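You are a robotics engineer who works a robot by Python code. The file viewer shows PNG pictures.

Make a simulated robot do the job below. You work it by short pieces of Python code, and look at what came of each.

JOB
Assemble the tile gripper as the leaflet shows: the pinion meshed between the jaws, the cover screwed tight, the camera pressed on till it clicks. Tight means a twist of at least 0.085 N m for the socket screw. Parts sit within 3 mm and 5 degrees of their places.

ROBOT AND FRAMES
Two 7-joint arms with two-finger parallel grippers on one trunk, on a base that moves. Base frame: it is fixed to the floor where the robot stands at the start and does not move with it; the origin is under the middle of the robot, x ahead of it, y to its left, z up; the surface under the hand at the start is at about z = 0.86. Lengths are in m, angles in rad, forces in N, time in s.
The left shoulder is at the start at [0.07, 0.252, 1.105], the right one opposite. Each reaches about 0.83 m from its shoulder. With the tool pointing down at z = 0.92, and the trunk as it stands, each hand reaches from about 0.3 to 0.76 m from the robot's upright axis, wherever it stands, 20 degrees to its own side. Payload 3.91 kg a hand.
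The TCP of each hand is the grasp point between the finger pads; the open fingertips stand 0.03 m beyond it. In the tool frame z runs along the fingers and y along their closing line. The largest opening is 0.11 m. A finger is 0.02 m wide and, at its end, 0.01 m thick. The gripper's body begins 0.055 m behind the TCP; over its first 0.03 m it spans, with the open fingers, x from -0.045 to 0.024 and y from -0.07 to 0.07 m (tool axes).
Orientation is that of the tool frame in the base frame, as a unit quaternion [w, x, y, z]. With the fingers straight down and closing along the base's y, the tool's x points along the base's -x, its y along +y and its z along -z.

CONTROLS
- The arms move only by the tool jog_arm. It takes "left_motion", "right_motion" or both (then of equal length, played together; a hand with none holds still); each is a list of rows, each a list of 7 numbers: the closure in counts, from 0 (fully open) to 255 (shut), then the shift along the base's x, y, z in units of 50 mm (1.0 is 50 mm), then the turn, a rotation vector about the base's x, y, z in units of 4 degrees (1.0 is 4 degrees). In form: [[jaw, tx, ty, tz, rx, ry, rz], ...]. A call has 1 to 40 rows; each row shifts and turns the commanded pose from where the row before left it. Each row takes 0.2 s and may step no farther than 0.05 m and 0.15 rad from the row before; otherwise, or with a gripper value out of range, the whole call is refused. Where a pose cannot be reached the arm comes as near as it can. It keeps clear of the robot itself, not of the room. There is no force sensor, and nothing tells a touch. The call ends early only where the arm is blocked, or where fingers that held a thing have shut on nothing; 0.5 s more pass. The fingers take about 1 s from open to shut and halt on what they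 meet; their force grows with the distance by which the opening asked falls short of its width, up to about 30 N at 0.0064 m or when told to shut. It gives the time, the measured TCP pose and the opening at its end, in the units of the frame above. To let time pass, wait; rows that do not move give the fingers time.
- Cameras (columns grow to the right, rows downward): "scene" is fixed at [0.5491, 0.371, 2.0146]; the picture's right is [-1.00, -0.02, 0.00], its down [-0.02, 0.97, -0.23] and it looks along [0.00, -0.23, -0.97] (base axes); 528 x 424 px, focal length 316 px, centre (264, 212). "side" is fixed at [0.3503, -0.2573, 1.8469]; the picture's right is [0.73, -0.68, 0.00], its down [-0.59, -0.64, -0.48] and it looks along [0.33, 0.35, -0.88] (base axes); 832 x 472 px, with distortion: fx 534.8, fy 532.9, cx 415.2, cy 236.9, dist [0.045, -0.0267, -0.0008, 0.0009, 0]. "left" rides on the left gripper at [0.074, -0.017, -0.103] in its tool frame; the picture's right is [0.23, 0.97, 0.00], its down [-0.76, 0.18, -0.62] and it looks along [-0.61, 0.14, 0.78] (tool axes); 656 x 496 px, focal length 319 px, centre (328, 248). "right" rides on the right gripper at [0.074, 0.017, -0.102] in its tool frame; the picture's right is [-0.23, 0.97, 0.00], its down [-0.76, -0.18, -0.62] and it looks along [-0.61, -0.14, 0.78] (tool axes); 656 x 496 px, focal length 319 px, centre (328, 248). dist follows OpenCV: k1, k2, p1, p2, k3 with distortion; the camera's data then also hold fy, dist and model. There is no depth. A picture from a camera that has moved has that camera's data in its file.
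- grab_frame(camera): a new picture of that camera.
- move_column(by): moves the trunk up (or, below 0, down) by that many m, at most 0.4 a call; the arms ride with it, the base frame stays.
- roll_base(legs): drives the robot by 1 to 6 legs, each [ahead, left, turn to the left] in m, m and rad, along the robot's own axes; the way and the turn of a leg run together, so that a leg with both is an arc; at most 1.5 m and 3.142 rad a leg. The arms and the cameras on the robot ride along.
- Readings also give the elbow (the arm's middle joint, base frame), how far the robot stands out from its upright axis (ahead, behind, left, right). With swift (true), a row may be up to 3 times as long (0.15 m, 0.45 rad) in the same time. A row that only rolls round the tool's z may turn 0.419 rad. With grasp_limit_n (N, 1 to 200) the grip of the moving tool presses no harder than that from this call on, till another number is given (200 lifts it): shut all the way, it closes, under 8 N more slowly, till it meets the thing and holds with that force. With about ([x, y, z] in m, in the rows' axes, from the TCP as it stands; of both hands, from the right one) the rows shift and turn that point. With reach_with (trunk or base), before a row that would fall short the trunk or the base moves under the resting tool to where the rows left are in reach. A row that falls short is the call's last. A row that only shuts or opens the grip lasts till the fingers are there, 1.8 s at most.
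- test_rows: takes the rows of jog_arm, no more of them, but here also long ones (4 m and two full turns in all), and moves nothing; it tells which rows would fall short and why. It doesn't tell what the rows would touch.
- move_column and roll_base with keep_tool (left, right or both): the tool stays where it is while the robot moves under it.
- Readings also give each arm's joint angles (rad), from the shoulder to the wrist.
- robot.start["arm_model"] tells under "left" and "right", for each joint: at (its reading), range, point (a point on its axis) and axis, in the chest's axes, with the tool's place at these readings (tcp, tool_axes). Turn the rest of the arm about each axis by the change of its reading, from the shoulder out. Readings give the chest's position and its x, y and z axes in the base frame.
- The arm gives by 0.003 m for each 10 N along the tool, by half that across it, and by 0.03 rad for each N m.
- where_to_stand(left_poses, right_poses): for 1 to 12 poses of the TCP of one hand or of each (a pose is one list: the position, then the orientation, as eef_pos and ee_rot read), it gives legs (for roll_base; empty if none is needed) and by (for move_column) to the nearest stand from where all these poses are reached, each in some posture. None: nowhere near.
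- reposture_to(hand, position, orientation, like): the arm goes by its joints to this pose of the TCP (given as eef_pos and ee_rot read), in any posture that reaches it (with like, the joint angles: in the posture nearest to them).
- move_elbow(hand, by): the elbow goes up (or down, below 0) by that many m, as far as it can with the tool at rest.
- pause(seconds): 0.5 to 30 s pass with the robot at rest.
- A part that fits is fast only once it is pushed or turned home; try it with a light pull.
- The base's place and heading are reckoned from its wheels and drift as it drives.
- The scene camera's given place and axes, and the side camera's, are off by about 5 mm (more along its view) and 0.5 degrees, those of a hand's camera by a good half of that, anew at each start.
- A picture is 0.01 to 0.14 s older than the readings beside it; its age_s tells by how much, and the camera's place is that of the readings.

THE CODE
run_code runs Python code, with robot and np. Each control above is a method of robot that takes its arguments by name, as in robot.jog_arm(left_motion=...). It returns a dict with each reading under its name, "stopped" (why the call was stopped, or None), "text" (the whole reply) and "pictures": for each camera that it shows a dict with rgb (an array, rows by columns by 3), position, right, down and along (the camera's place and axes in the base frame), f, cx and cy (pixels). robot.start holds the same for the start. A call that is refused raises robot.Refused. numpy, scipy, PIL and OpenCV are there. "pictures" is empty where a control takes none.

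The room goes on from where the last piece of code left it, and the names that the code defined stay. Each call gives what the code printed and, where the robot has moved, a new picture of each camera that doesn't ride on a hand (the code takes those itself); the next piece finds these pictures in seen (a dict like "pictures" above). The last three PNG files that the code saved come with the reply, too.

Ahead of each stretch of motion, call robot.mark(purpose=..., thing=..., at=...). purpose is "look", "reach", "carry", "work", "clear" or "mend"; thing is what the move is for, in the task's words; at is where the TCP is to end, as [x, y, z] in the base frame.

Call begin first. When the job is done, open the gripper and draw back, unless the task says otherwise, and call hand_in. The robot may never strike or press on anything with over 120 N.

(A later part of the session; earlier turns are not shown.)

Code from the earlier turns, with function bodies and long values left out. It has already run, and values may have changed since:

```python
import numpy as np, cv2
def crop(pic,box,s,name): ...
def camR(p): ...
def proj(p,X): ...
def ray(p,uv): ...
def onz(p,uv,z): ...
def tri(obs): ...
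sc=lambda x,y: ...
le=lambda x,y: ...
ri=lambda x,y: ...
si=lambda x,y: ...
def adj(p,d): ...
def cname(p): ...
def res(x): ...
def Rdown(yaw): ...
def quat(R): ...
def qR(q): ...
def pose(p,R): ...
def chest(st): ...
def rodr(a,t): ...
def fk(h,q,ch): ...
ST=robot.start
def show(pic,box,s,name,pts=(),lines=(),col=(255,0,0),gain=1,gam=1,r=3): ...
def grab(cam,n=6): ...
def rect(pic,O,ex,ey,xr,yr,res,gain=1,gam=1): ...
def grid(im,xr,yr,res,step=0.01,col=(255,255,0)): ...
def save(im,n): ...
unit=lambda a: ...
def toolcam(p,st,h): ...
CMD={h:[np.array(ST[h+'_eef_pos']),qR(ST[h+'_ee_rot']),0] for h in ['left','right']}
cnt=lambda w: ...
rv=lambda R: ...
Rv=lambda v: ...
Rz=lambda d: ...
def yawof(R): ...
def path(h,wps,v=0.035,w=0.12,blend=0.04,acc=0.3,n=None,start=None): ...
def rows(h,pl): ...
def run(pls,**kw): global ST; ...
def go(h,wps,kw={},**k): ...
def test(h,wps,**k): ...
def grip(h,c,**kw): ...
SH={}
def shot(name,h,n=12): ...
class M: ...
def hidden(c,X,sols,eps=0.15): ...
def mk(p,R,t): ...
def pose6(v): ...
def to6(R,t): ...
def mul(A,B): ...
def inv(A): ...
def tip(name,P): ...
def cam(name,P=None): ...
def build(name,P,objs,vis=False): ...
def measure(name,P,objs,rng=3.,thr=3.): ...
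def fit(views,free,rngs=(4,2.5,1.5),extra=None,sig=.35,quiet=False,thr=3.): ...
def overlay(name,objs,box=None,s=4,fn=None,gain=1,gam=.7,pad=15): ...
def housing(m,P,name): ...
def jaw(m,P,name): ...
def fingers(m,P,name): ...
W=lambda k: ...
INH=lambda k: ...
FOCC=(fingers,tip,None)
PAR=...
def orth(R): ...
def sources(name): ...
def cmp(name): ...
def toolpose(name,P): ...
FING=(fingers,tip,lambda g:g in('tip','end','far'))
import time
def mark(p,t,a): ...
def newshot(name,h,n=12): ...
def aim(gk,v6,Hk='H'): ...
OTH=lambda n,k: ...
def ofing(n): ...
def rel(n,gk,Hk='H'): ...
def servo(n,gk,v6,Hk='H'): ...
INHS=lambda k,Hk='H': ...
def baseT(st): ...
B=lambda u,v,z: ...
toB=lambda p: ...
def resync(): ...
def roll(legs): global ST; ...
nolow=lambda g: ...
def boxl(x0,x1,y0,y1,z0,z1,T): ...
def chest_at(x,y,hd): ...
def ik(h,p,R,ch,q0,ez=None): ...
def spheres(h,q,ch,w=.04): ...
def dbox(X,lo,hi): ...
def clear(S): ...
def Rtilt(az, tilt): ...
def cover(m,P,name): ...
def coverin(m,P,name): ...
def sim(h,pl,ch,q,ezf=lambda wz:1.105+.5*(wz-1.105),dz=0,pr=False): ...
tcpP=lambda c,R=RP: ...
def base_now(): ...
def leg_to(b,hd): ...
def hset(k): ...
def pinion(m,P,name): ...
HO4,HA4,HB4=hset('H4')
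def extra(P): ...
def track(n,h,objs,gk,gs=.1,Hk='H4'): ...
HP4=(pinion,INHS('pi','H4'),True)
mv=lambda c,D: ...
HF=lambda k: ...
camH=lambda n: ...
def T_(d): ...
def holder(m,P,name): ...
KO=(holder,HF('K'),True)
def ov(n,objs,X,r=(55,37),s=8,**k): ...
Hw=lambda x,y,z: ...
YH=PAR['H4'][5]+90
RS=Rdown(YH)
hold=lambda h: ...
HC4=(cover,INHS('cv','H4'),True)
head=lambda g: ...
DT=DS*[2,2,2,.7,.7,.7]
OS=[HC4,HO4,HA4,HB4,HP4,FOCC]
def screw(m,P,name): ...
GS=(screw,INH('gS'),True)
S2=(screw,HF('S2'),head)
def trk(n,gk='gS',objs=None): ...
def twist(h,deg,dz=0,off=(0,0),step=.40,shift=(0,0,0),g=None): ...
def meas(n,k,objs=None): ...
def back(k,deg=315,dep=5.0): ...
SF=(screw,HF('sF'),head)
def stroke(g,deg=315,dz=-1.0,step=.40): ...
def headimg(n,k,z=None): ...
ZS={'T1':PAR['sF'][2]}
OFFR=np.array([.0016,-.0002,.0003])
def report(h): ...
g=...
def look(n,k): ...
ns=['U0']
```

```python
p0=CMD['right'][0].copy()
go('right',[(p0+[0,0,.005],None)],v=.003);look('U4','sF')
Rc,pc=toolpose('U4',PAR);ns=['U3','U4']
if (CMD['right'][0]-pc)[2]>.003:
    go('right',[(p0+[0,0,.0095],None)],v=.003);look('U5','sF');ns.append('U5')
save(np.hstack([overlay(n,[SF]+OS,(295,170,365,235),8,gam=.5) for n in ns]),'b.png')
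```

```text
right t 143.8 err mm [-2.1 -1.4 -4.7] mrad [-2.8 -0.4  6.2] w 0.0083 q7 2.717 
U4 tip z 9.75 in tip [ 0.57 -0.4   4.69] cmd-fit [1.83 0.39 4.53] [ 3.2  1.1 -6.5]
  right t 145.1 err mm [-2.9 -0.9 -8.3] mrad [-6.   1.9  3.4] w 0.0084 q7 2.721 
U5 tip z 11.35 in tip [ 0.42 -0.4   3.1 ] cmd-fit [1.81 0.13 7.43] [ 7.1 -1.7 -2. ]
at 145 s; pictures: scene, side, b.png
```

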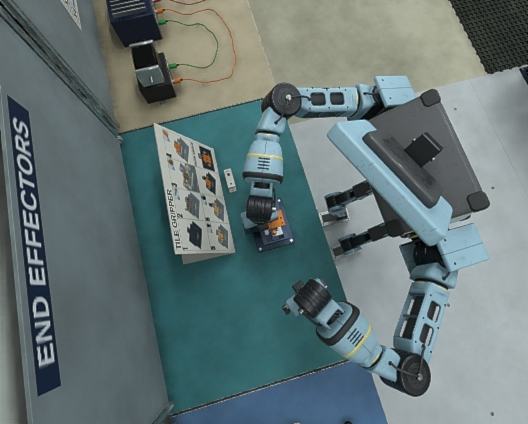

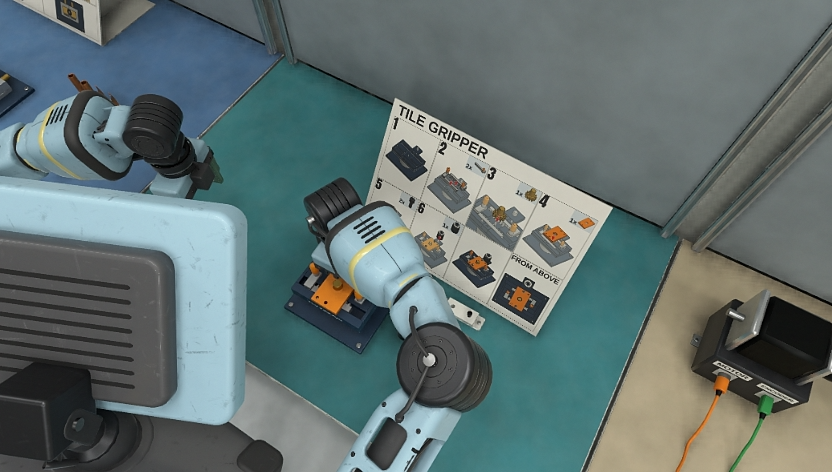

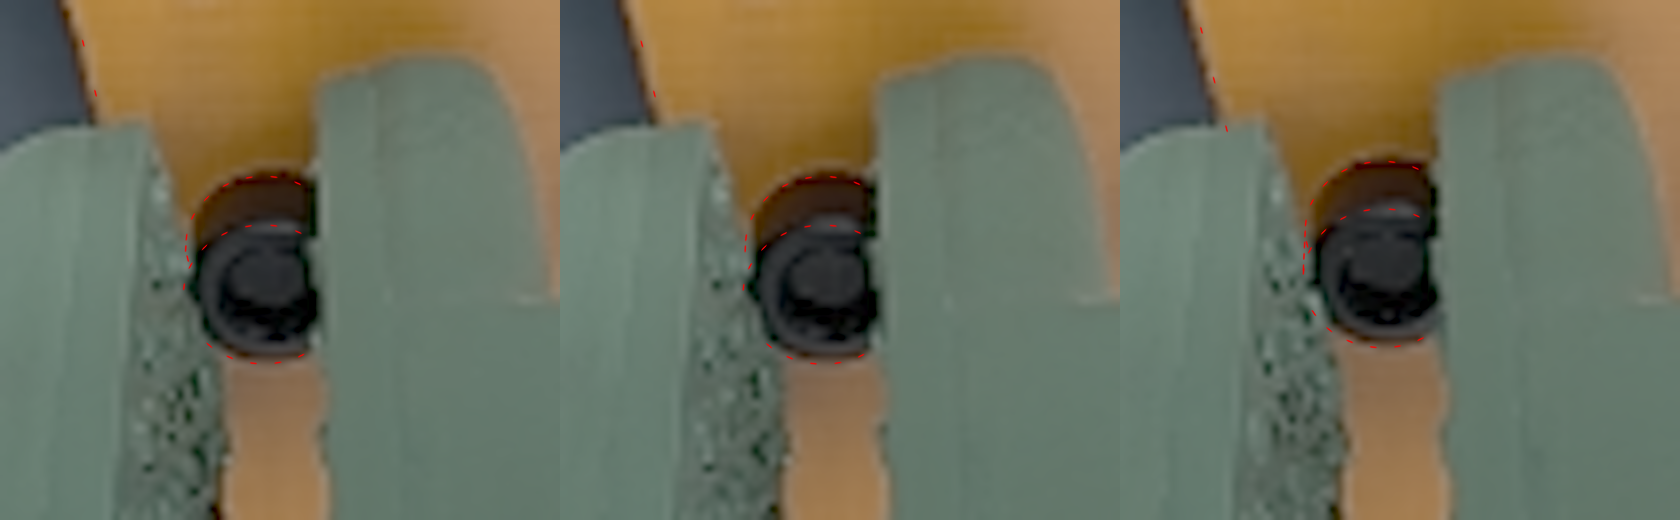

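```python
mark('clear','first screw',Hw(0,38,75))
grip('right',cnt(.022))
g=meas('U6','sF');ZS['U6']=PAR['sF'][2]
print(yawof(CMD['right'][1]))
gS=Hw(228,100,-44-4.9+30)
y0=yawof(CMD['right'][1])-360
wp=[(Hw(0,38,90),Rdown(y0+45)),(Hw(130,70,80),Rdown(y0+170)),(gS+[0,0,.05]+OFFR,RS,cnt(.024)),(gS+[0,0,.012]+OFFR,RS)]
test('right',wp,w=.36,blend=.03)
mark('reach','second screw',gS)
go('right',wp,w=.36,blend=.03)
def atS2(n):
    newshot(n,'right',8);fit({n:[KO,S2,FOCC]},{'d_'+n:DT},quiet=True);g=to6(*mul(inv(tip(n,PAR)),HF('S2')(n,PAR)));print(n,g);return g
g=atS2('V0')
go('right',[(CMD['right'][0]+gS-toolpose('V0',PAR)[1],None)],v=.008)
g=atS2('V1')
overlay('V1',[KO,S2,FING],(220,140,440,290),5,'a.png',gam=.6)
save(np.hstack([headimg(n,'sF') for n in ['T5','U6']]),'b.png')
```

```text
right t 145.8 err mm [-2.4  1.7  0.2] mrad [2.4 3.2 3.4] w 0.0227 q7 2.716 
U6 head top 13.66 in tip [-0.81  0.32 -4.35] cmd-fit [ 1.47 -0.98  0.76] [-2.6 -2.2 -2.5]
108.0345757950825
every row is in reach
Traceback (most recent call last):
  File "code62", line 11, in <module>
    go('right',wp,w=.36,blend=.03)
    ~~^^^^^^^^^^^^^^^^^^^^^^^^^^^^
  File "code9", line 48, in go
    def go(h,wps,kw={},**k): return run({h:path(h,wps,**k)},**kw)
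                                    ~~~^^^^^^^^^^^^^^^^^^^^^^^^^^
  File "code9", line 44, in run
    ST=robot.jog_arm(**{h+'_motion':rows(h,pl) for h,pl in pls.items()},**kw)
Refused: row 2 steps farther than a row can; nothing moved
at 146 s; pictures: scene, side
```

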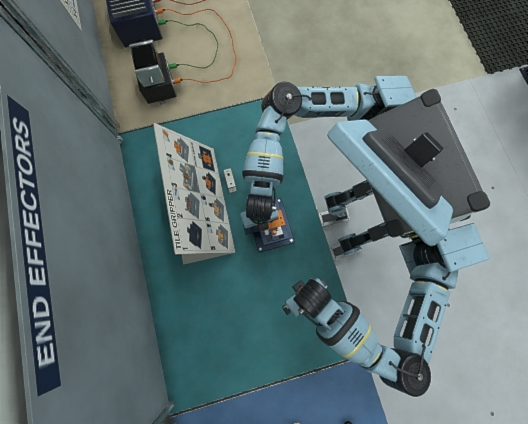

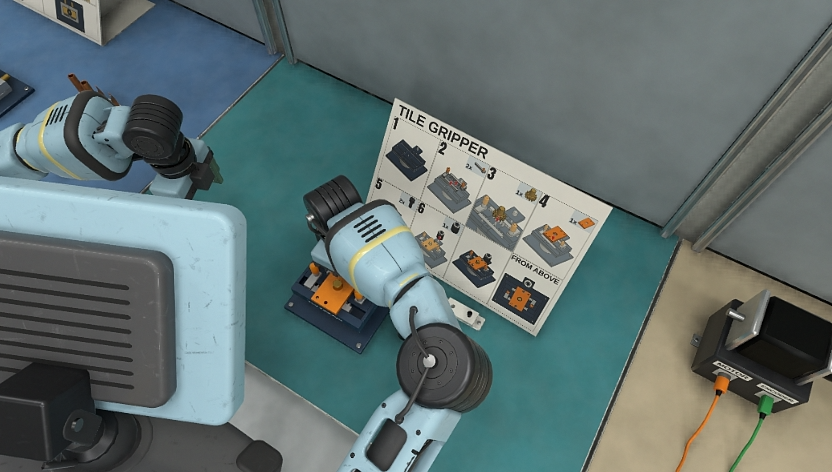

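```python
wp=[(Hw(0,38,90),Rdown(y0+45)),(Hw(130,70,80),Rdown(y0+150)),(gS+[0,0,.05]+OFFR,Rdown(YH-20),cnt(.024)),(gS+[0,0,.012]+OFFR,RS)]
pl=path('right',wp,w=.145,blend=.03);print(len(pl))
run({'right':pl})
def atS2(n):
    newshot(n,'right',8);fit({n:[KO,S2,FOCC]},{'d_'+n:DT},quiet=True);g=to6(*mul(inv(tip(n,PAR)),HF('S2')(n,PAR)));print(n,g);return g
g=atS2('V0')
go('right',[(CMD['right'][0]+gS-toolpose('V0',PAR)[1],None)],v=.008)
g=atS2('V1')
overlay('V1',[KO,S2,FING],(220,140,440,290),5,'a.png',gam=.6)
save(np.hstack([headimg(n,'sF') for n in ['T5','U6']]),'b.png')
```

```text
35
  right t 153.2 err mm [-3.   0.7 -3.4] mrad [-4.5  3.4 -0.9] w 0.0227 q7 -2.358 
V0 [  1.436   -0.6409  -4.6123   0.1453   0.1801 -89.9417]
  right t 154.2 err mm [-1.7  0.7 -2.8] mrad [-4.5  3.4 -2.9] w 0.0227 q7 -2.361 
V1 [ -0.0928   0.1052   4.7298   0.1579   0.1932 -89.8077]
at 154 s; pictures: scene, side, a.png, b.png
```

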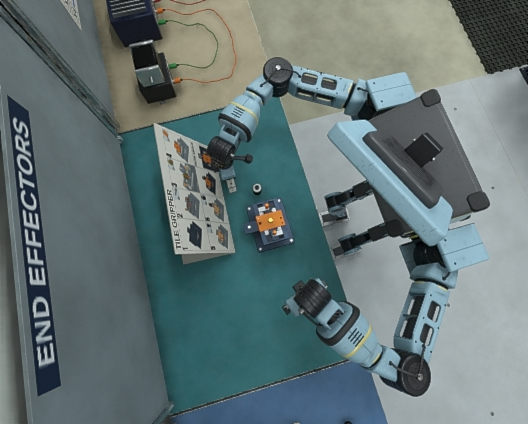

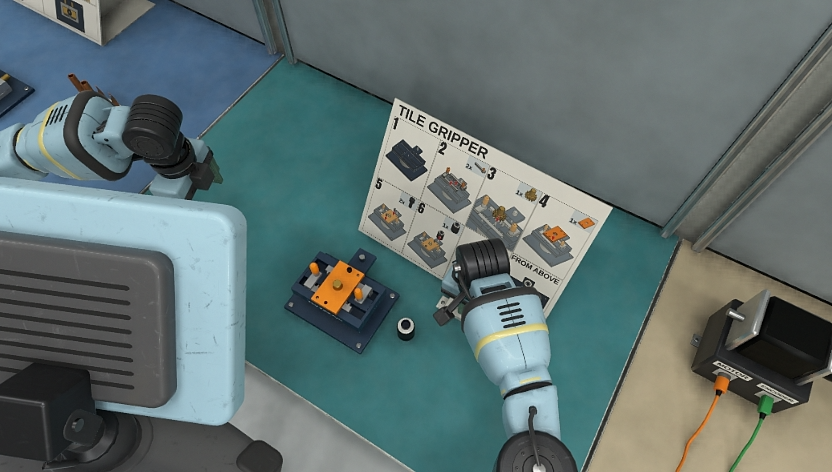

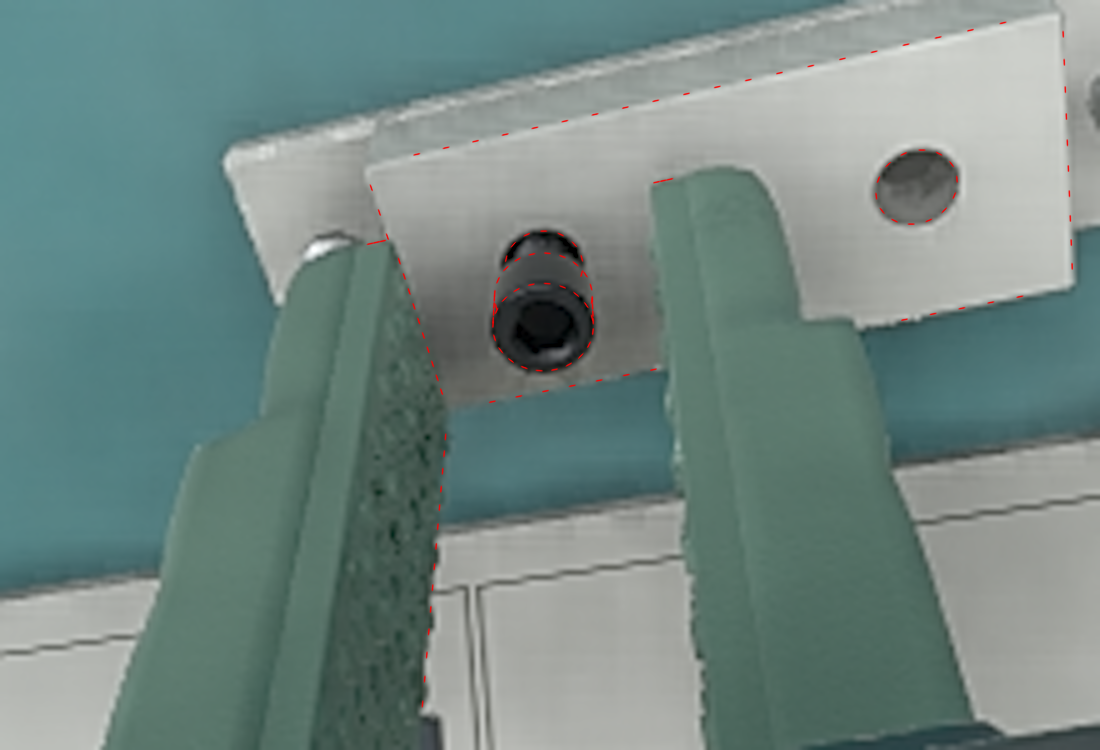

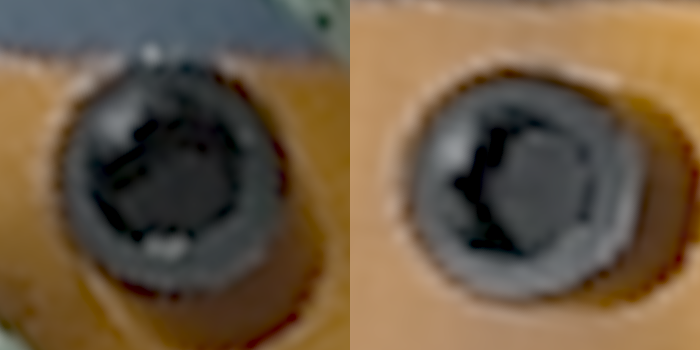

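```python
grip('right',255)
newshot('V2','right',8);fit({'V2':[KO,(screw,HF('S2'),None),FOCC]},{'d_V2':DT},quiet=True)
PAR['gS1']=PAR['gS'].copy();PAR['gS']=to6(*mul(inv(tip('V2',PAR)),HF('S2')('V2',PAR)));print(PAR['gS'])
assert .006<ST['right_gripper_width']<.011
RN=Rdown(YH+55);p=Hw(0,-38,33-PAR['gS'][2]+30)+OFFR
mark('carry','second screw',Hw(0,-38,44))
p0=CMD['right'][0]
pl=path('right',[(p0+[0,0,.018],None)],v=.008)[:-1]
pl=pl+path('right',[(p0+[0,0,.125],Rdown(YH+10)),(Hw(0,-38,112),RN),(p,RN)],blend=.025,start=pl[-1])
run({'right':pl})
SFo=(screw,HF('sF'),None);OS=[HC4,HO4,HA4,HB4,HP4,FOCC,SFo]
newshot('V3','right');fit({'V3':OS+[(screw,INH('gS'),None)]},{'d_V3':DT,'cv':[.3,.3,.2,0,0,.3]})
fit({'V3':[(screw,INH('gS'),lambda g:g in('shank','tip'))]},{'gS':[0,.5,0,0,0,0]},(2,1.5,1))
r=rel('V3','gS','H4');print(r)
save(np.hstack([overlay(n,[GS]+OS,(285,150,375,235),9,gam=.5) for n in ['V2','V3']]),'a.png')
```

```text
right t 154.8 err mm [-1.7  0.6 -2.8] mrad [-4.5  3.4 -2.9] w 0.0086 q7 -2.361 
[ -0.0263   0.1647   4.6499   0.1531   0.205  -89.82  ]
  right t 159.0 err mm [-2.5 -0.4 -3. ] mrad [-2.8  0.5 -1.6] w 0.0086 q7 -2.618 
V3 n 436 med|r| 0.24; 
   d_V3 [ 0.06  0.55  0.11 -0.9  -0.22  0.9 ] +- [0.07 0.07 0.1  0.66 0.68 0.62]
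   cv [-0.32  0.18  8.15 -0.    0.11 -0.02] +- [0.06 0.1  0.15 0.1 ]

V3 n 19 med|r| 0.22; 
   gS [ -0.03   0.16   4.65   0.15   0.21 -89.82] +- [0.09]

[ -0.4006 -38.9901  30.749    0.0521   0.1198  55.1528]
at 159 s; pictures: scene, side, a.png
```

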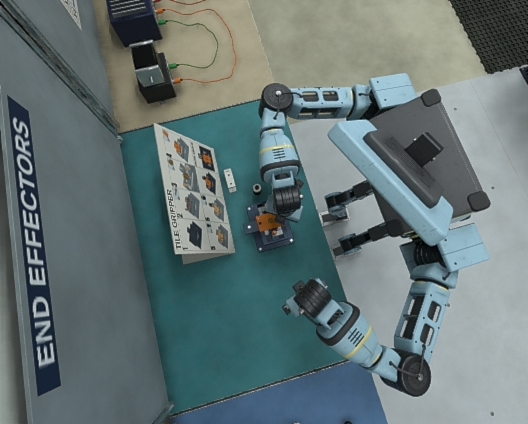

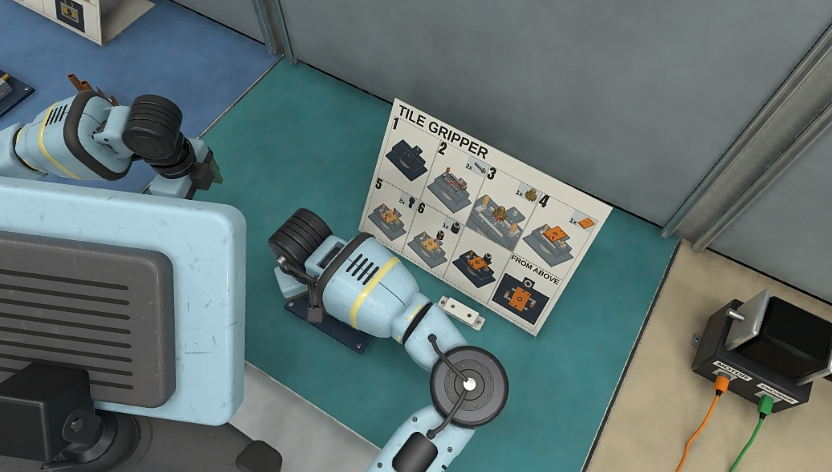

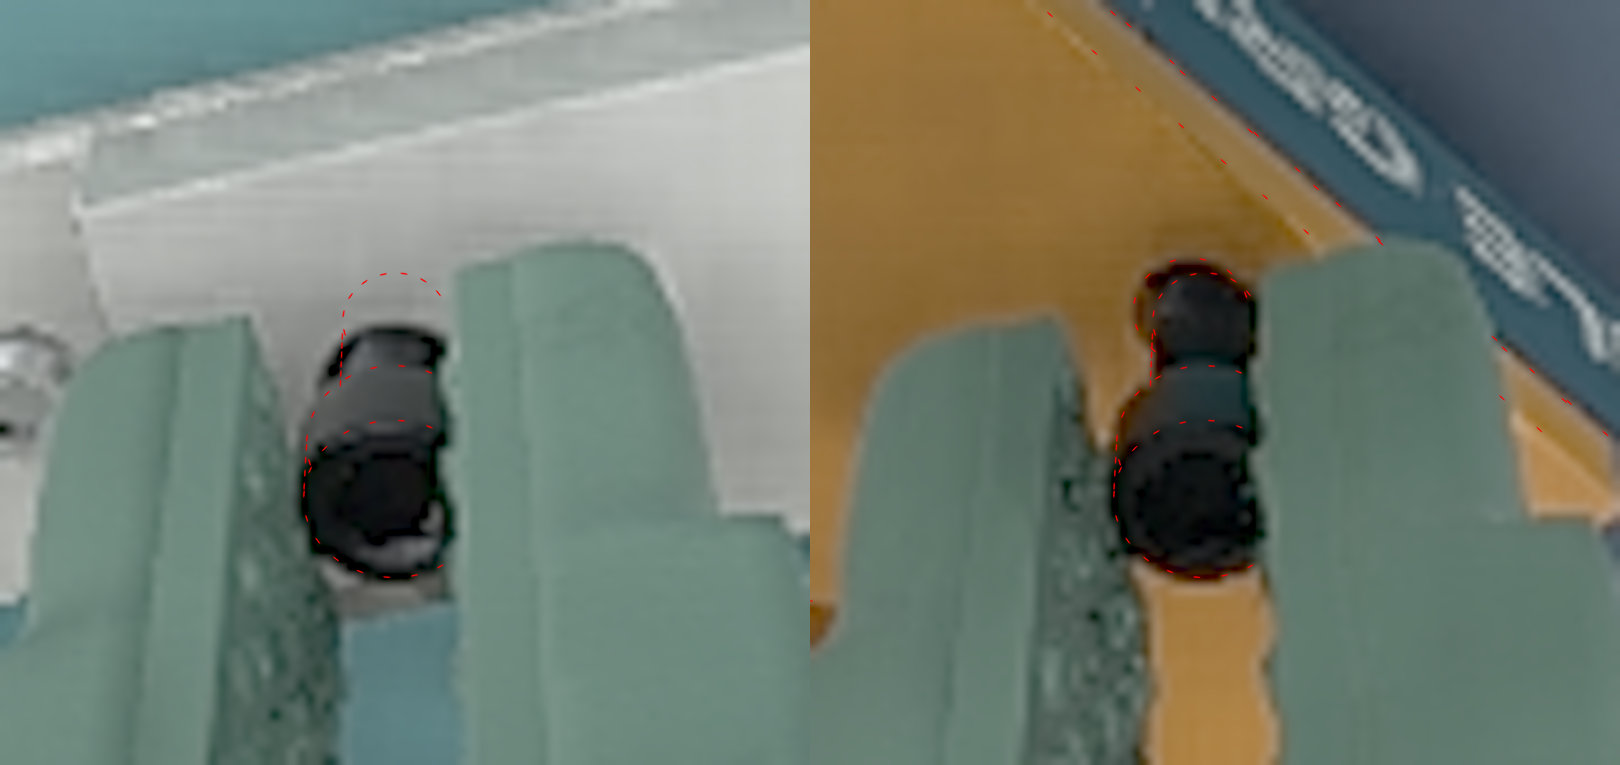

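```python
PAR['gS'][1]=-.1;r=rel('V3','gS','H4');tg=np.array([-.2,-37.95]);last='V3';ns=[]
for i in range(3):
    pa,_=servo(last,'gS',[*tg,30.0,*r[3:]],'H4');go('right',[(pa,None)],v=.005)
    last='V4%d'%i;r=trk(last)
    if np.linalg.norm(r[:2]-tg)<.45: break
ns.append(last);assert np.linalg.norm(r[:2]-tg)<.45
pa,_=servo(last,'gS',[*(tg+.3*(r[:2]-tg)),26,*r[3:]],'H4');go('right',[(pa,None)],v=.0025)
r=trk('V5');ns.append('V5')
if r[2]<26.9:
    tg=np.array([-.1,-38.]);pa,_=servo('V5','gS',[*(tg+.3*(r[:2]-tg)),18,*r[3:]],'H4');go('right',[(pa,None)],v=.0025)
    r=trk('V6');ns.append('V6')
save(np.hstack([overlay(n,[GS]+OS,(295,160,365,235),8,gam=.5) for n in ns]),'a.png')
```

```text
right t 159.4 err mm [-3.2  1.1 -0.5] mrad [-2.8  0.5 -1.6] w 0.0086 q7 -2.62 
V40 rel [ -0.88 -37.59  30.88   0.08   0.16  55.15] cmd-fit [ 2.35 -1.07  1.67] [1.4 0.4 0.5]
  right t 159.8 err mm [-2.8  2.7 -2.1] mrad [-2.8  0.5 -1.6] w 0.0086 q7 -2.62 
V41 rel [  0.03 -37.85  29.61   0.08   0.13  55.17] cmd-fit [ 2.21 -0.88  2.05] [1.6 0.9 0.3]
  right t 160.9 err mm [-2.4  1.1 -1.6] mrad [-2.8  0.5 -1.6] w 0.0086 q7 -2.62 
V5 rel [  0.   -37.86  26.03   0.07   0.15  55.17] cmd-fit [ 2.1  -0.78  2.02] [1.6 0.5 0.2]
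  right t 162.3 err mm [-3.2  0.8 -0.9] mrad [-4.4 -0.7 -1.6] w 0.0086 q7 -2.616 
V6 rel [ -0.11 -38.02  18.81   0.01   0.1   55.09] cmd-fit [ 2.18 -0.82  1.21] [2.9 0.9 1.5]
at 162 s; pictures: scene, side, a.png
```

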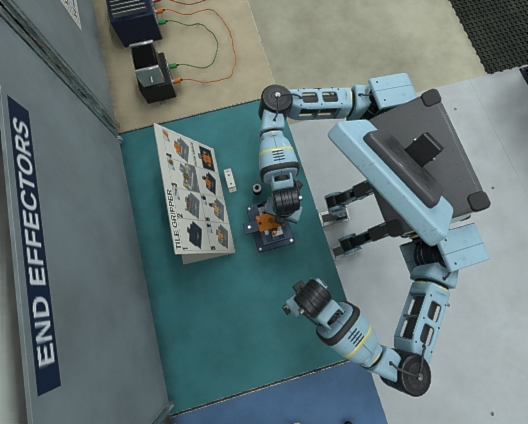

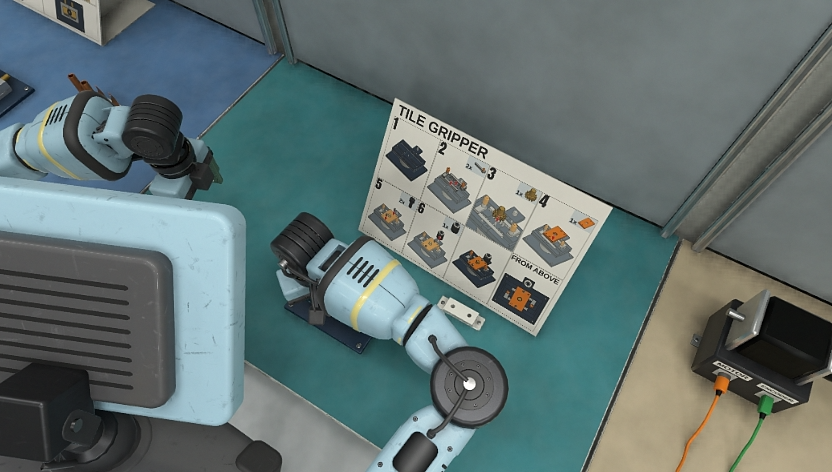

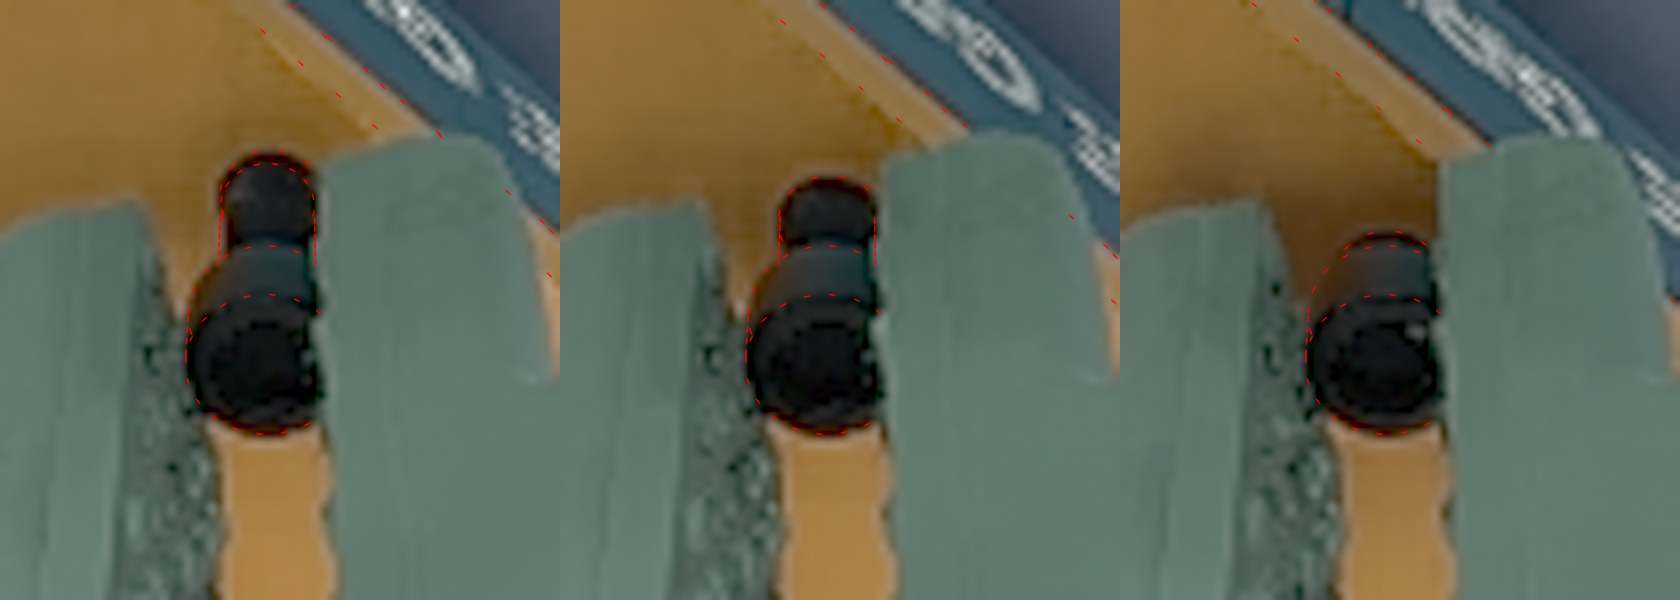

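```python
mark('work','second screw',Hw(0,-38,39))
OFFR=np.array([.0021,-.0007,.0017])
SN=(screw,HF('sN'),head)
run({'right':twist('right',-315,-1.5,(0,0),step=.33)})
r=trk('W0e');PAR['sN'][2]=r[2];zprev=18.8
assert 17.3<r[2]<18.3
for i in range(1,6):
    back('sN',dep=4.7);n='W%d'%i;g=meas(n,'sN');ZS[n]=PAR['sN'][2]
    OFFR=.5*OFFR+.5*(CMD['right'][0]-toolpose(n,PAR)[1])
    if not(.45<zprev-ZS[n]<1.4) or not 3<g[2]<6.5 or i==5: break
    zprev=ZS[n];stroke(g,dz=-.9);PAR['sN'][2]-=.87
save(np.hstack([headimg(n,'sN') for n in ZS if n[0]=='W']),'a.png')
```

```text
right t 166.3 err mm [-3.7  0.7 -0.9] mrad [3.8 2.3 0.9] w 0.0086 q7 2.782 
W0e rel [ -0.21 -37.93  17.66   0.45   0.28 100.16] cmd-fit [ 2.03 -0.7   0.86] [-4.1 -3.5  0.4]
  right t 166.8 err mm [-2.4 -0.1 -0.9] mrad [ 2.3 -3.8 -3.5] w 0.0178 q7 2.791 
  right t 170.2 err mm [-1.6 -1.5 -1.2] mrad [ 5.1 -3.7  5.6] w 0.0178 q7 -2.618 
W1 head top 18.40 in tip [ 0.94 -0.06  5.21] cmd-fit [2.59 0.23 1.47] [-2.3  5.2 -6. ]
at 170 s; pictures: scene, side, a.png
```

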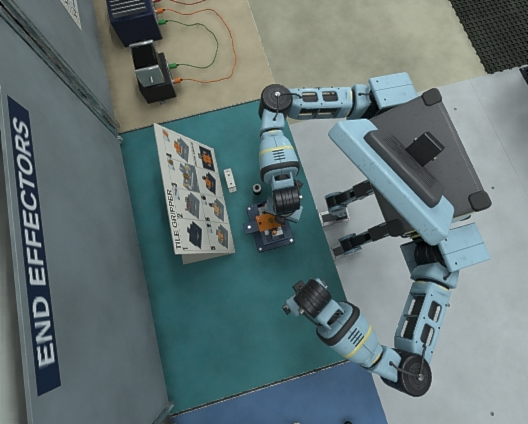

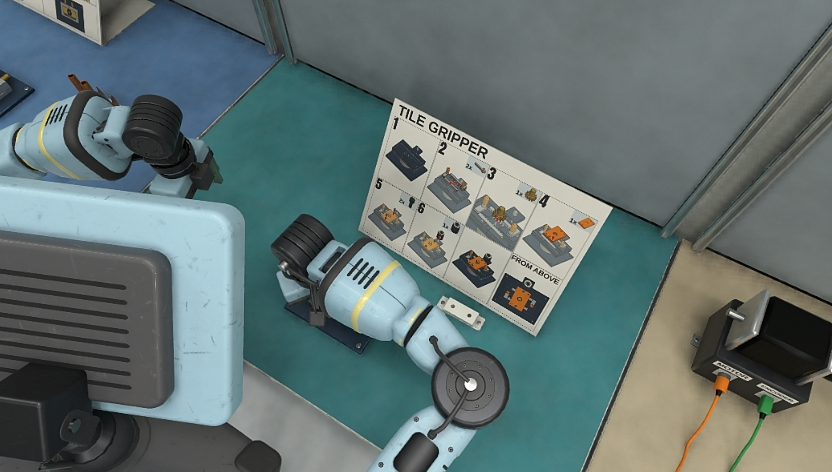

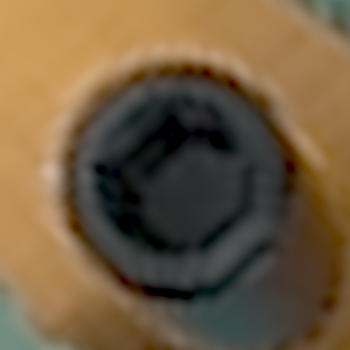

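```python
for i in range(2,6):
    zprev=PAR['sN'][2];stroke(g,dz=-.9);PAR['sN'][2]-=.87
    back('sN',dep=5.0);n='W%d'%i;g=meas(n,'sN');ZS[n]=PAR['sN'][2]
    OFFR=.5*OFFR+.5*(CMD['right'][0]-toolpose(n,PAR)[1])
    if not(.45<zprev-ZS[n]<1.4) or not 3<g[2]<6.5: break
save(np.hstack([headimg(n,'sN') for n in ZS if n[0]=='W']),'a.png')
newshot('K0','left')
xr=(-.07,.07)
save(np.hstack([grid(rect(cam(n),[.31,.51,.861],[0,-1,0],[1,0,0],xr,xr,.00016,gam=.6),xr,xr,.00016) for n in ['P5l','P0l']]),'b.png')
```

```text
right t 170.8 err mm [-1.6 -1.5 -1.2] mrad [ 3.5 -4.9  5.6] w 0.0092 q7 -2.618 
  right t 174.2 err mm [-2.8  0.9 -1.5] mrad [ 0.   0.  -2.5] w 0.0087 q7 2.786 
  right t 174.7 err mm [-3.2  1.8 -1.5] mrad [ 0.  0. -8.] w 0.0177 q7 2.789 
  right t 178.2 err mm [-2.9  0.9 -2.3] mrad [-1.2  1.6  2.8] w 0.0177 q7 -2.62 
W2 head top 17.55 in tip [-0.09  0.18  5.47] cmd-fit [ 2.1  -0.28  2.04] [ 0.7 -1.4 -2.4]
  right t 178.7 err mm [-2.9  0.9 -2.3] mrad [-1.6 -1.2  2.8] w 0.0083 q7 -2.62 
  right t 182.1 err mm [-1.9 -0.3 -2.7] mrad [ 3.8  2.3 -0.8] w 0.0082 q7 2.789 
  right t 182.6 err mm [-3.  -0.6 -2.2] mrad [ 3.8  2.3 -2.5] w 0.0185 q7 2.791 
  right t 186.2 err mm [-2.  -1.7 -3.4] mrad [-1.6 -1.2 -2.8] w 0.0185 q7 -2.618 
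W3 head top 16.61 in tip [0.83 0.78 6.3 ] cmd-fit [1.78 0.73 3.18] [2.  0.9 0. ]
  right t 186.7 err mm [-2.4 -1.1 -2.8] mrad [0.  0.  4.4] w 0.0088 q7 -2.62 
  right t 190.1 err mm [-2.4 -1.2 -2.3] mrad [ 1.1  1.7 -5.2] w 0.0084 q7 2.793 
  right t 190.8 err mm [-2.7  0.8 -3.9] mrad [ 0.   0.  -5.2] w 0.0188 q7 2.794 
  right t 194.2 err mm [-1.7  0.4 -4.6] mrad [ 3.5 -4.9  0. ] w 0.0181 q7 -2.618 
W4 head top 15.65 in tip [-0.62  0.71  5.67] cmd-fit [ 1.23 -0.06  3.24] [-2.2  4.1 -1.5]
  right t 194.9 err mm [-2.4  0.8 -4.6] mrad [ 5.1 -3.7  7.2] w 0.0086 q7 -2.621 
  right t 198.3 err mm [-2.2 -0.8 -3.7] mrad [ 0.   0.  -5.2] w 0.0086 q7 2.805 
  right t 198.8 err mm [-2.3 -0.4 -2.4] mrad [ 2.3 -3.8 -0.8] w 0.0185 q7 2.803 
  right t 202.4 err mm [-1.2 -2.2 -3.9] mrad [0.  0.  7.2] w 0.0183 q7 -2.625 
W5 head top 14.80 in tip [0.68 0.38 4.81] cmd-fit [1.49 0.84 2.67] [ 0.6  0.8 -7.8]
at 202 s; pictures: scene, side, a.png, b.png
```

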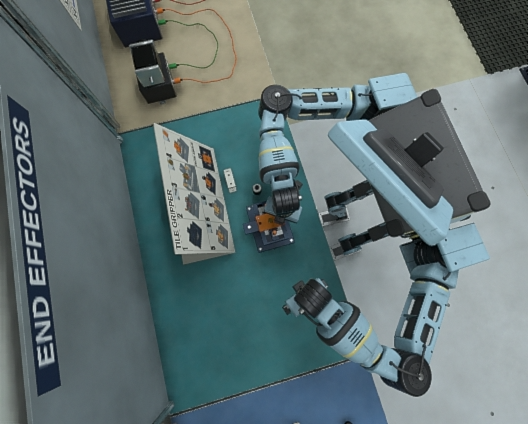

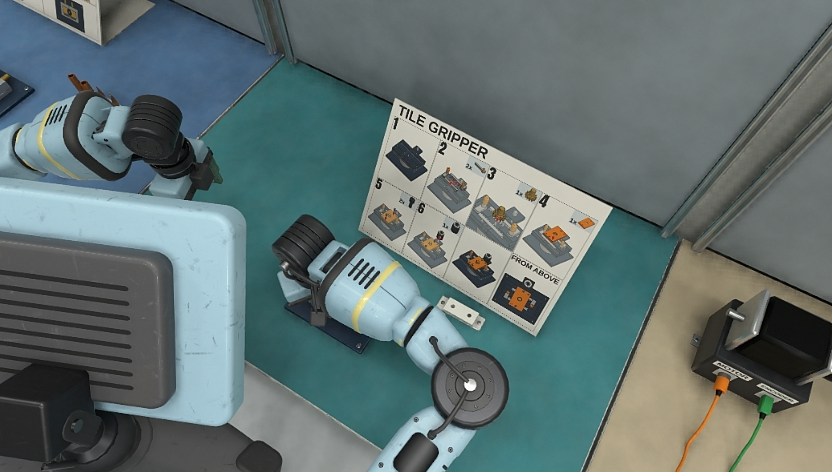

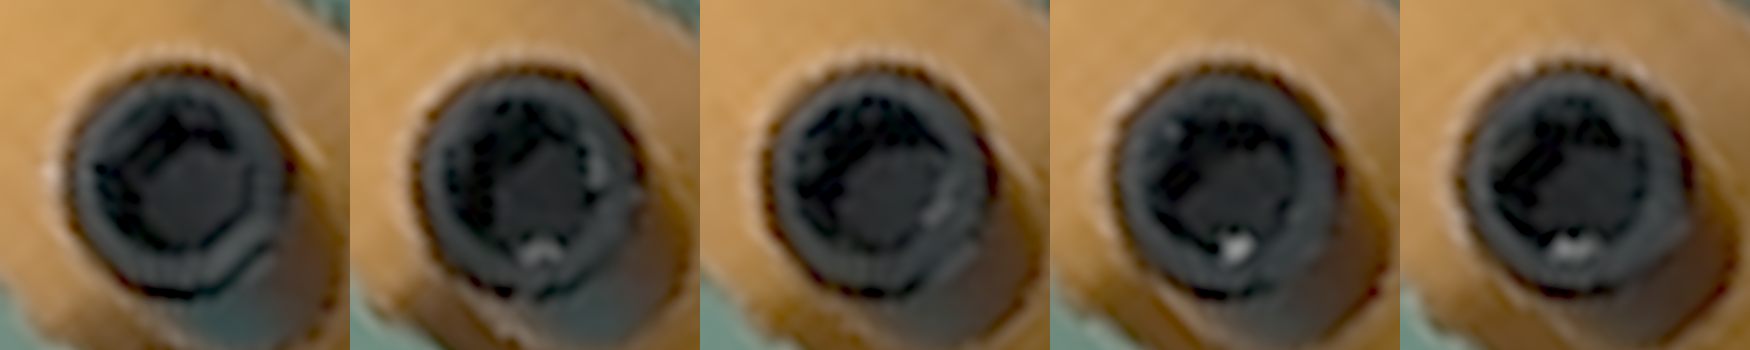

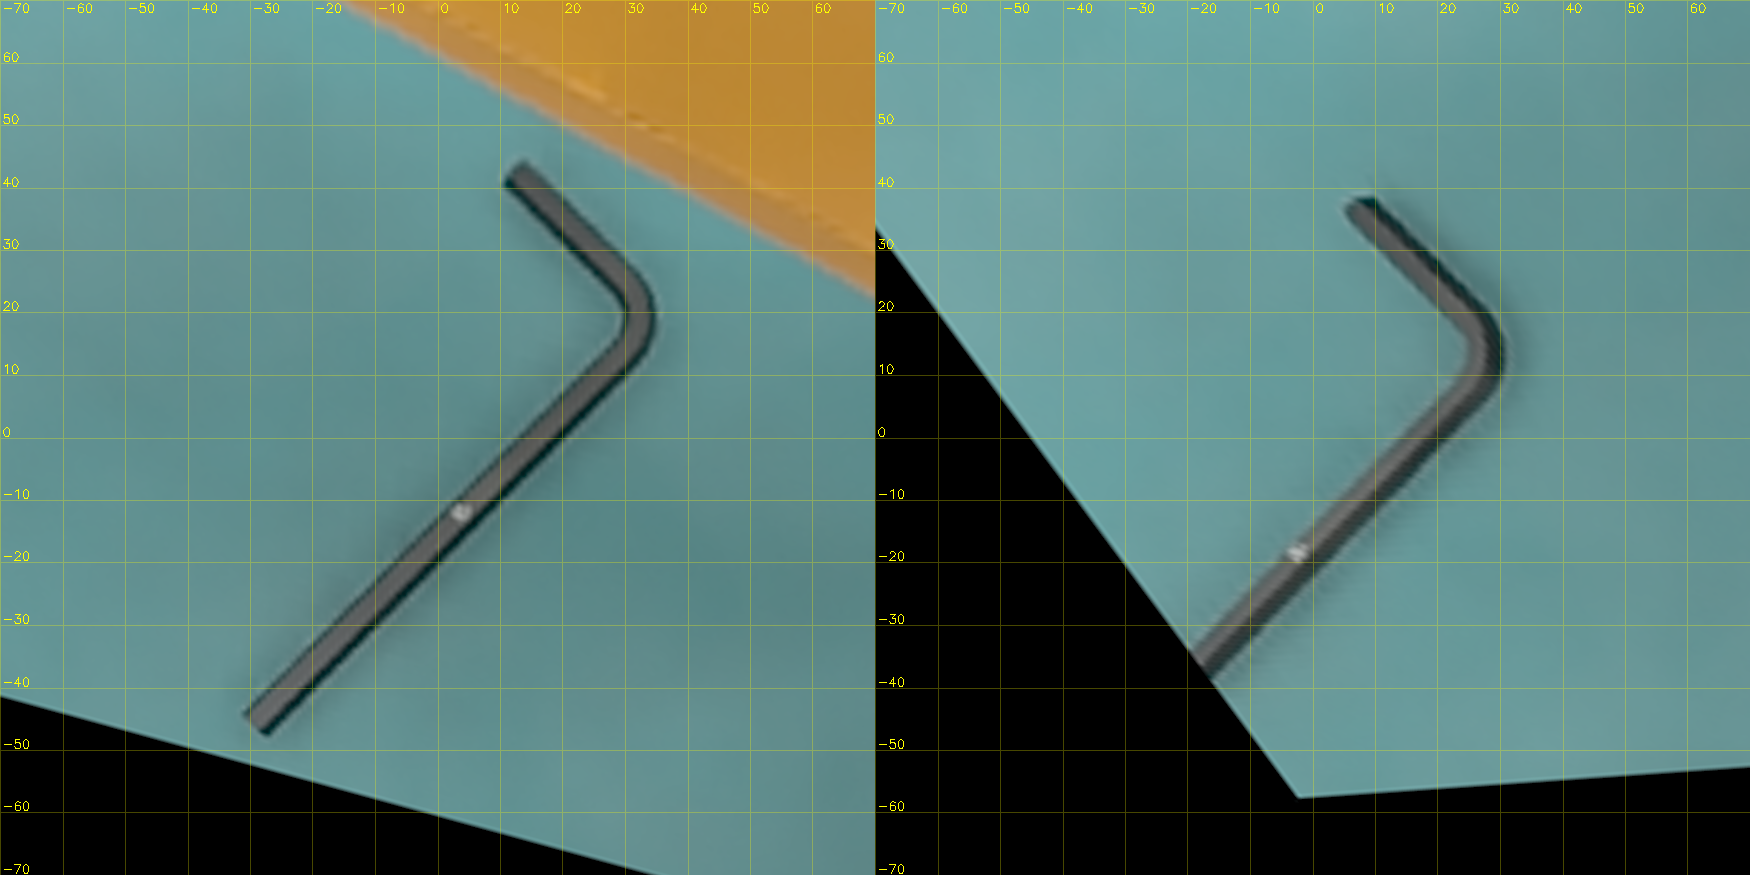

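```python
stroke(g,dz=-.5,step=.3);look('W6e','sN')
grip('right',cnt(.024));PAR['sN'][2]=14.1
g=meas('W6','sN');ZS['W6']=PAR['sN'][2]
def hexfit(n,k,af=5.3,dep=3.2,ch=.35,z=None,angs=np.arange(0,60,2.),rad=3.75,offs=None,sharp=.6,sg=.55,ret=False):
    c=camH(n);z=ZS.get(n,14.1) if z is None else z;C=np.array([PAR[k][0],PAR[k][1],z]);uv=proj(c,C/1e3)[0];x0,y0=(uv-13).astype(int);S=5;N=26
    gx,gy=np.meshgrid(x0+(np.arange(N*S)+.5)/S,y0+(np.arange(N*S)+.5)/S)
    D=np.stack([(gx-c['cx'])/c['f'],(gy-c['cy'])/c['f'],np.ones_like(gx)],-1)@camR(c).T;D=D/-D[...,2:]
    o=c['position']*1e3;Q=o[:2]+D[...,:2]*(o[2]-z)-C[:2];D=D[...,:2]
    I=SH[n]['rgbf'][y0:y0+N,x0:x0+N]@np.array([.3,.59,.11]);ds=lambda A:A.reshape(N,S,N,S).mean((1,3))
    def cost(a,dx,dy,full=False):
        q=Q-[dx,dy];t=np.radians(a+60*np.arange(6));Nn=np.c_[np.cos(t),np.sin(t)]
        d0=q@Nn.T;dd=D@Nn.T;top=d0.max(-1)>af/2+ch
        with np.errstate(all='ignore'):
            tc=np.where(dd+1>0,(af/2+ch-d0)/(dd+1),np.inf);tw=np.where(dd>0,(af/2-d0)/dd,np.inf)
        lab=np.where(top,0,np.where(tc.min(-1)<ch,8+tc.argmin(-1),np.where(tw.min(-1)<dep,2+tw.argmin(-1),1)))
        A=[]
        for l in range(14):
            b=cv2.GaussianBlur(ds((lab==l).astype(np.float32)),(0,0),sg);A.append((b+sharp*(b-cv2.GaussianBlur(b,(0,0),1.2)))[msk])
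        A=np.array(A).T;y=I[msk];m=y.mean();w=np.linalg.solve(A.T@A+.15*np.eye(14),A.T@(y-m))
        if full: o=I.copy();o[msk]=A@w+m;return o
        return np.sqrt((((A@w+m-y)**2).sum()+.15*(w**2).sum())/len(y))
    msk=np.hypot(ds(Q[...,0]),ds(Q[...,1]))<rad
    offs=offs or [(a,b) for a in(-.25,0,.25) for b in(-.25,0,.25)]
    E=np.array([[cost(a,*o_) for o_ in offs] for a in angs]);i,j=np.unravel_index(E.argmin(),E.shape)
    if ret: return angs[i],offs[j],E.min(1),np.vstack([I,cost(angs[i],*offs[j],True)])
    return angs[i],offs[j],E.min(1)
t=time.time();ims=[]
for n in ZS:
    a,o_,E,im=hexfit(n,'sN' if n[0]=='W' else 'sF',ret=True);print(n,a,o_,'%.2f %.2f'%(E.min(),E.max()));ims.append(im)
print(time.time()-t)
save(cv2.resize((255*(np.hstack(ims)/70).clip(0,1)**.7).astype(np.uint8),None,fx=6,fy=6,interpolation=cv2.INTER_CUBIC),'a.png')
```

```text
right t 202.9 err mm [-1.7 -2.  -3.9] mrad [ 1.2 -1.6  7.2] w 0.009 q7 -2.621 
  right t 207.3 err mm [-1.6 -2.6 -3.4] mrad [-1.1 -1.7  9.2] w 0.0089 q7 2.791 
W6e tip z 9.92 in tip [1.15 0.1  4.88] cmd-fit [1.29 1.05 2.23] [ 1.5  0.8 -9.4]
  right t 207.8 err mm [-4.  -1.9 -3.2] mrad [-4.5  0.4  2. ] w 0.0224 q7 2.8 
W6 head top 14.73 in tip [ 0.64 -2.07  4.73] cmd-fit [3.41 1.5  2.15] [ 3.4 -1.6 -2. ]
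T1 4.0 (-0.25, 0) 4.60 6.39
T2 2.0 (-0.25, 0.25) 3.24 4.44
T3 8.0 (-0.25, 0.25) 3.93 5.72
T4 18.0 (-0.25, 0.25) 3.47 5.23
T5 14.0 (-0.25, 0.25) 4.29 5.56
U6 32.0 (-0.25, -0.25) 5.31 6.85
W1 18.0 (0, 0) 2.77 3.13
W2 32.0 (0, -0.25) 3.27 3.61
W3 38.0 (-0.25, 0) 3.10 3.54
W4 56.0 (-0.25, 0) 4.63 5.23
W5 38.0 (-0.25, 0) 3.55 4.59
W6 46.0 (0, 0) 6.18 6.75
25.401262521743774
at 208 s; pictures: scene, side, a.png
```

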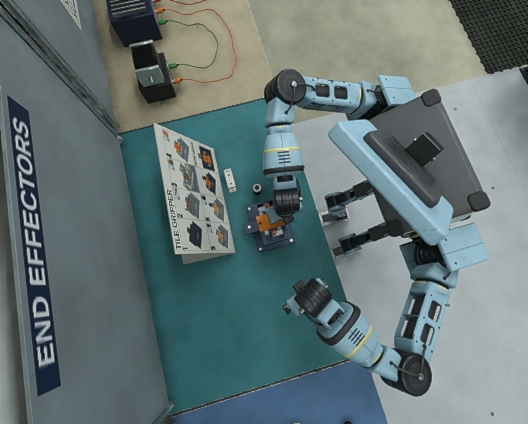

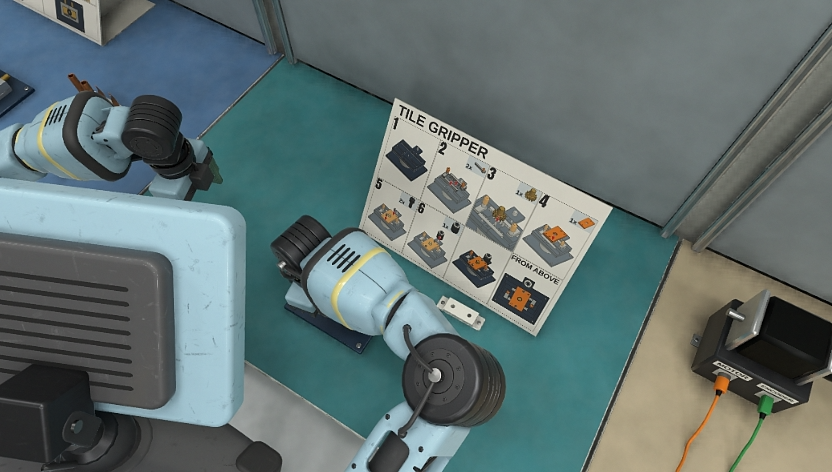

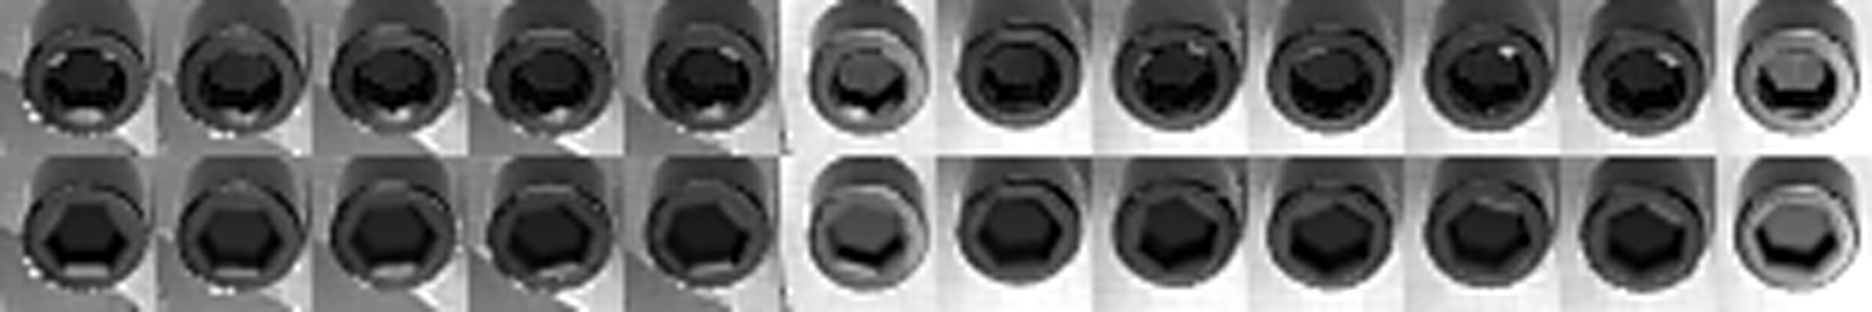

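```python
def bighead(n,k,z,res=.00002,top=90):
    R,t=pose6(PAR['H4']);c=cam(n);im=rect(c,Hw(PAR[k][0],PAR[k][1],z),R[:,0],R[:,1],(-.008,.008),(-.007,.007),res,gam=.7,gain=255/top)
    return grid(im,(-.008,.008),(-.007,.007),res,step=.002)
save(np.hstack([bighead('U6','sF',14.1),bighead('W6','sN',14.1)]),'a.png')
save(np.hstack([bighead('S1','S1',-44,top=70),bighead('V1','S2',-44,top=70)]),'b.png')
overlay('W6',OS+[SN],(100,0,600,340),3,'c.png',gam=.8)
```

```text
at 208 s; pictures: a.png, b.png, c.png
```

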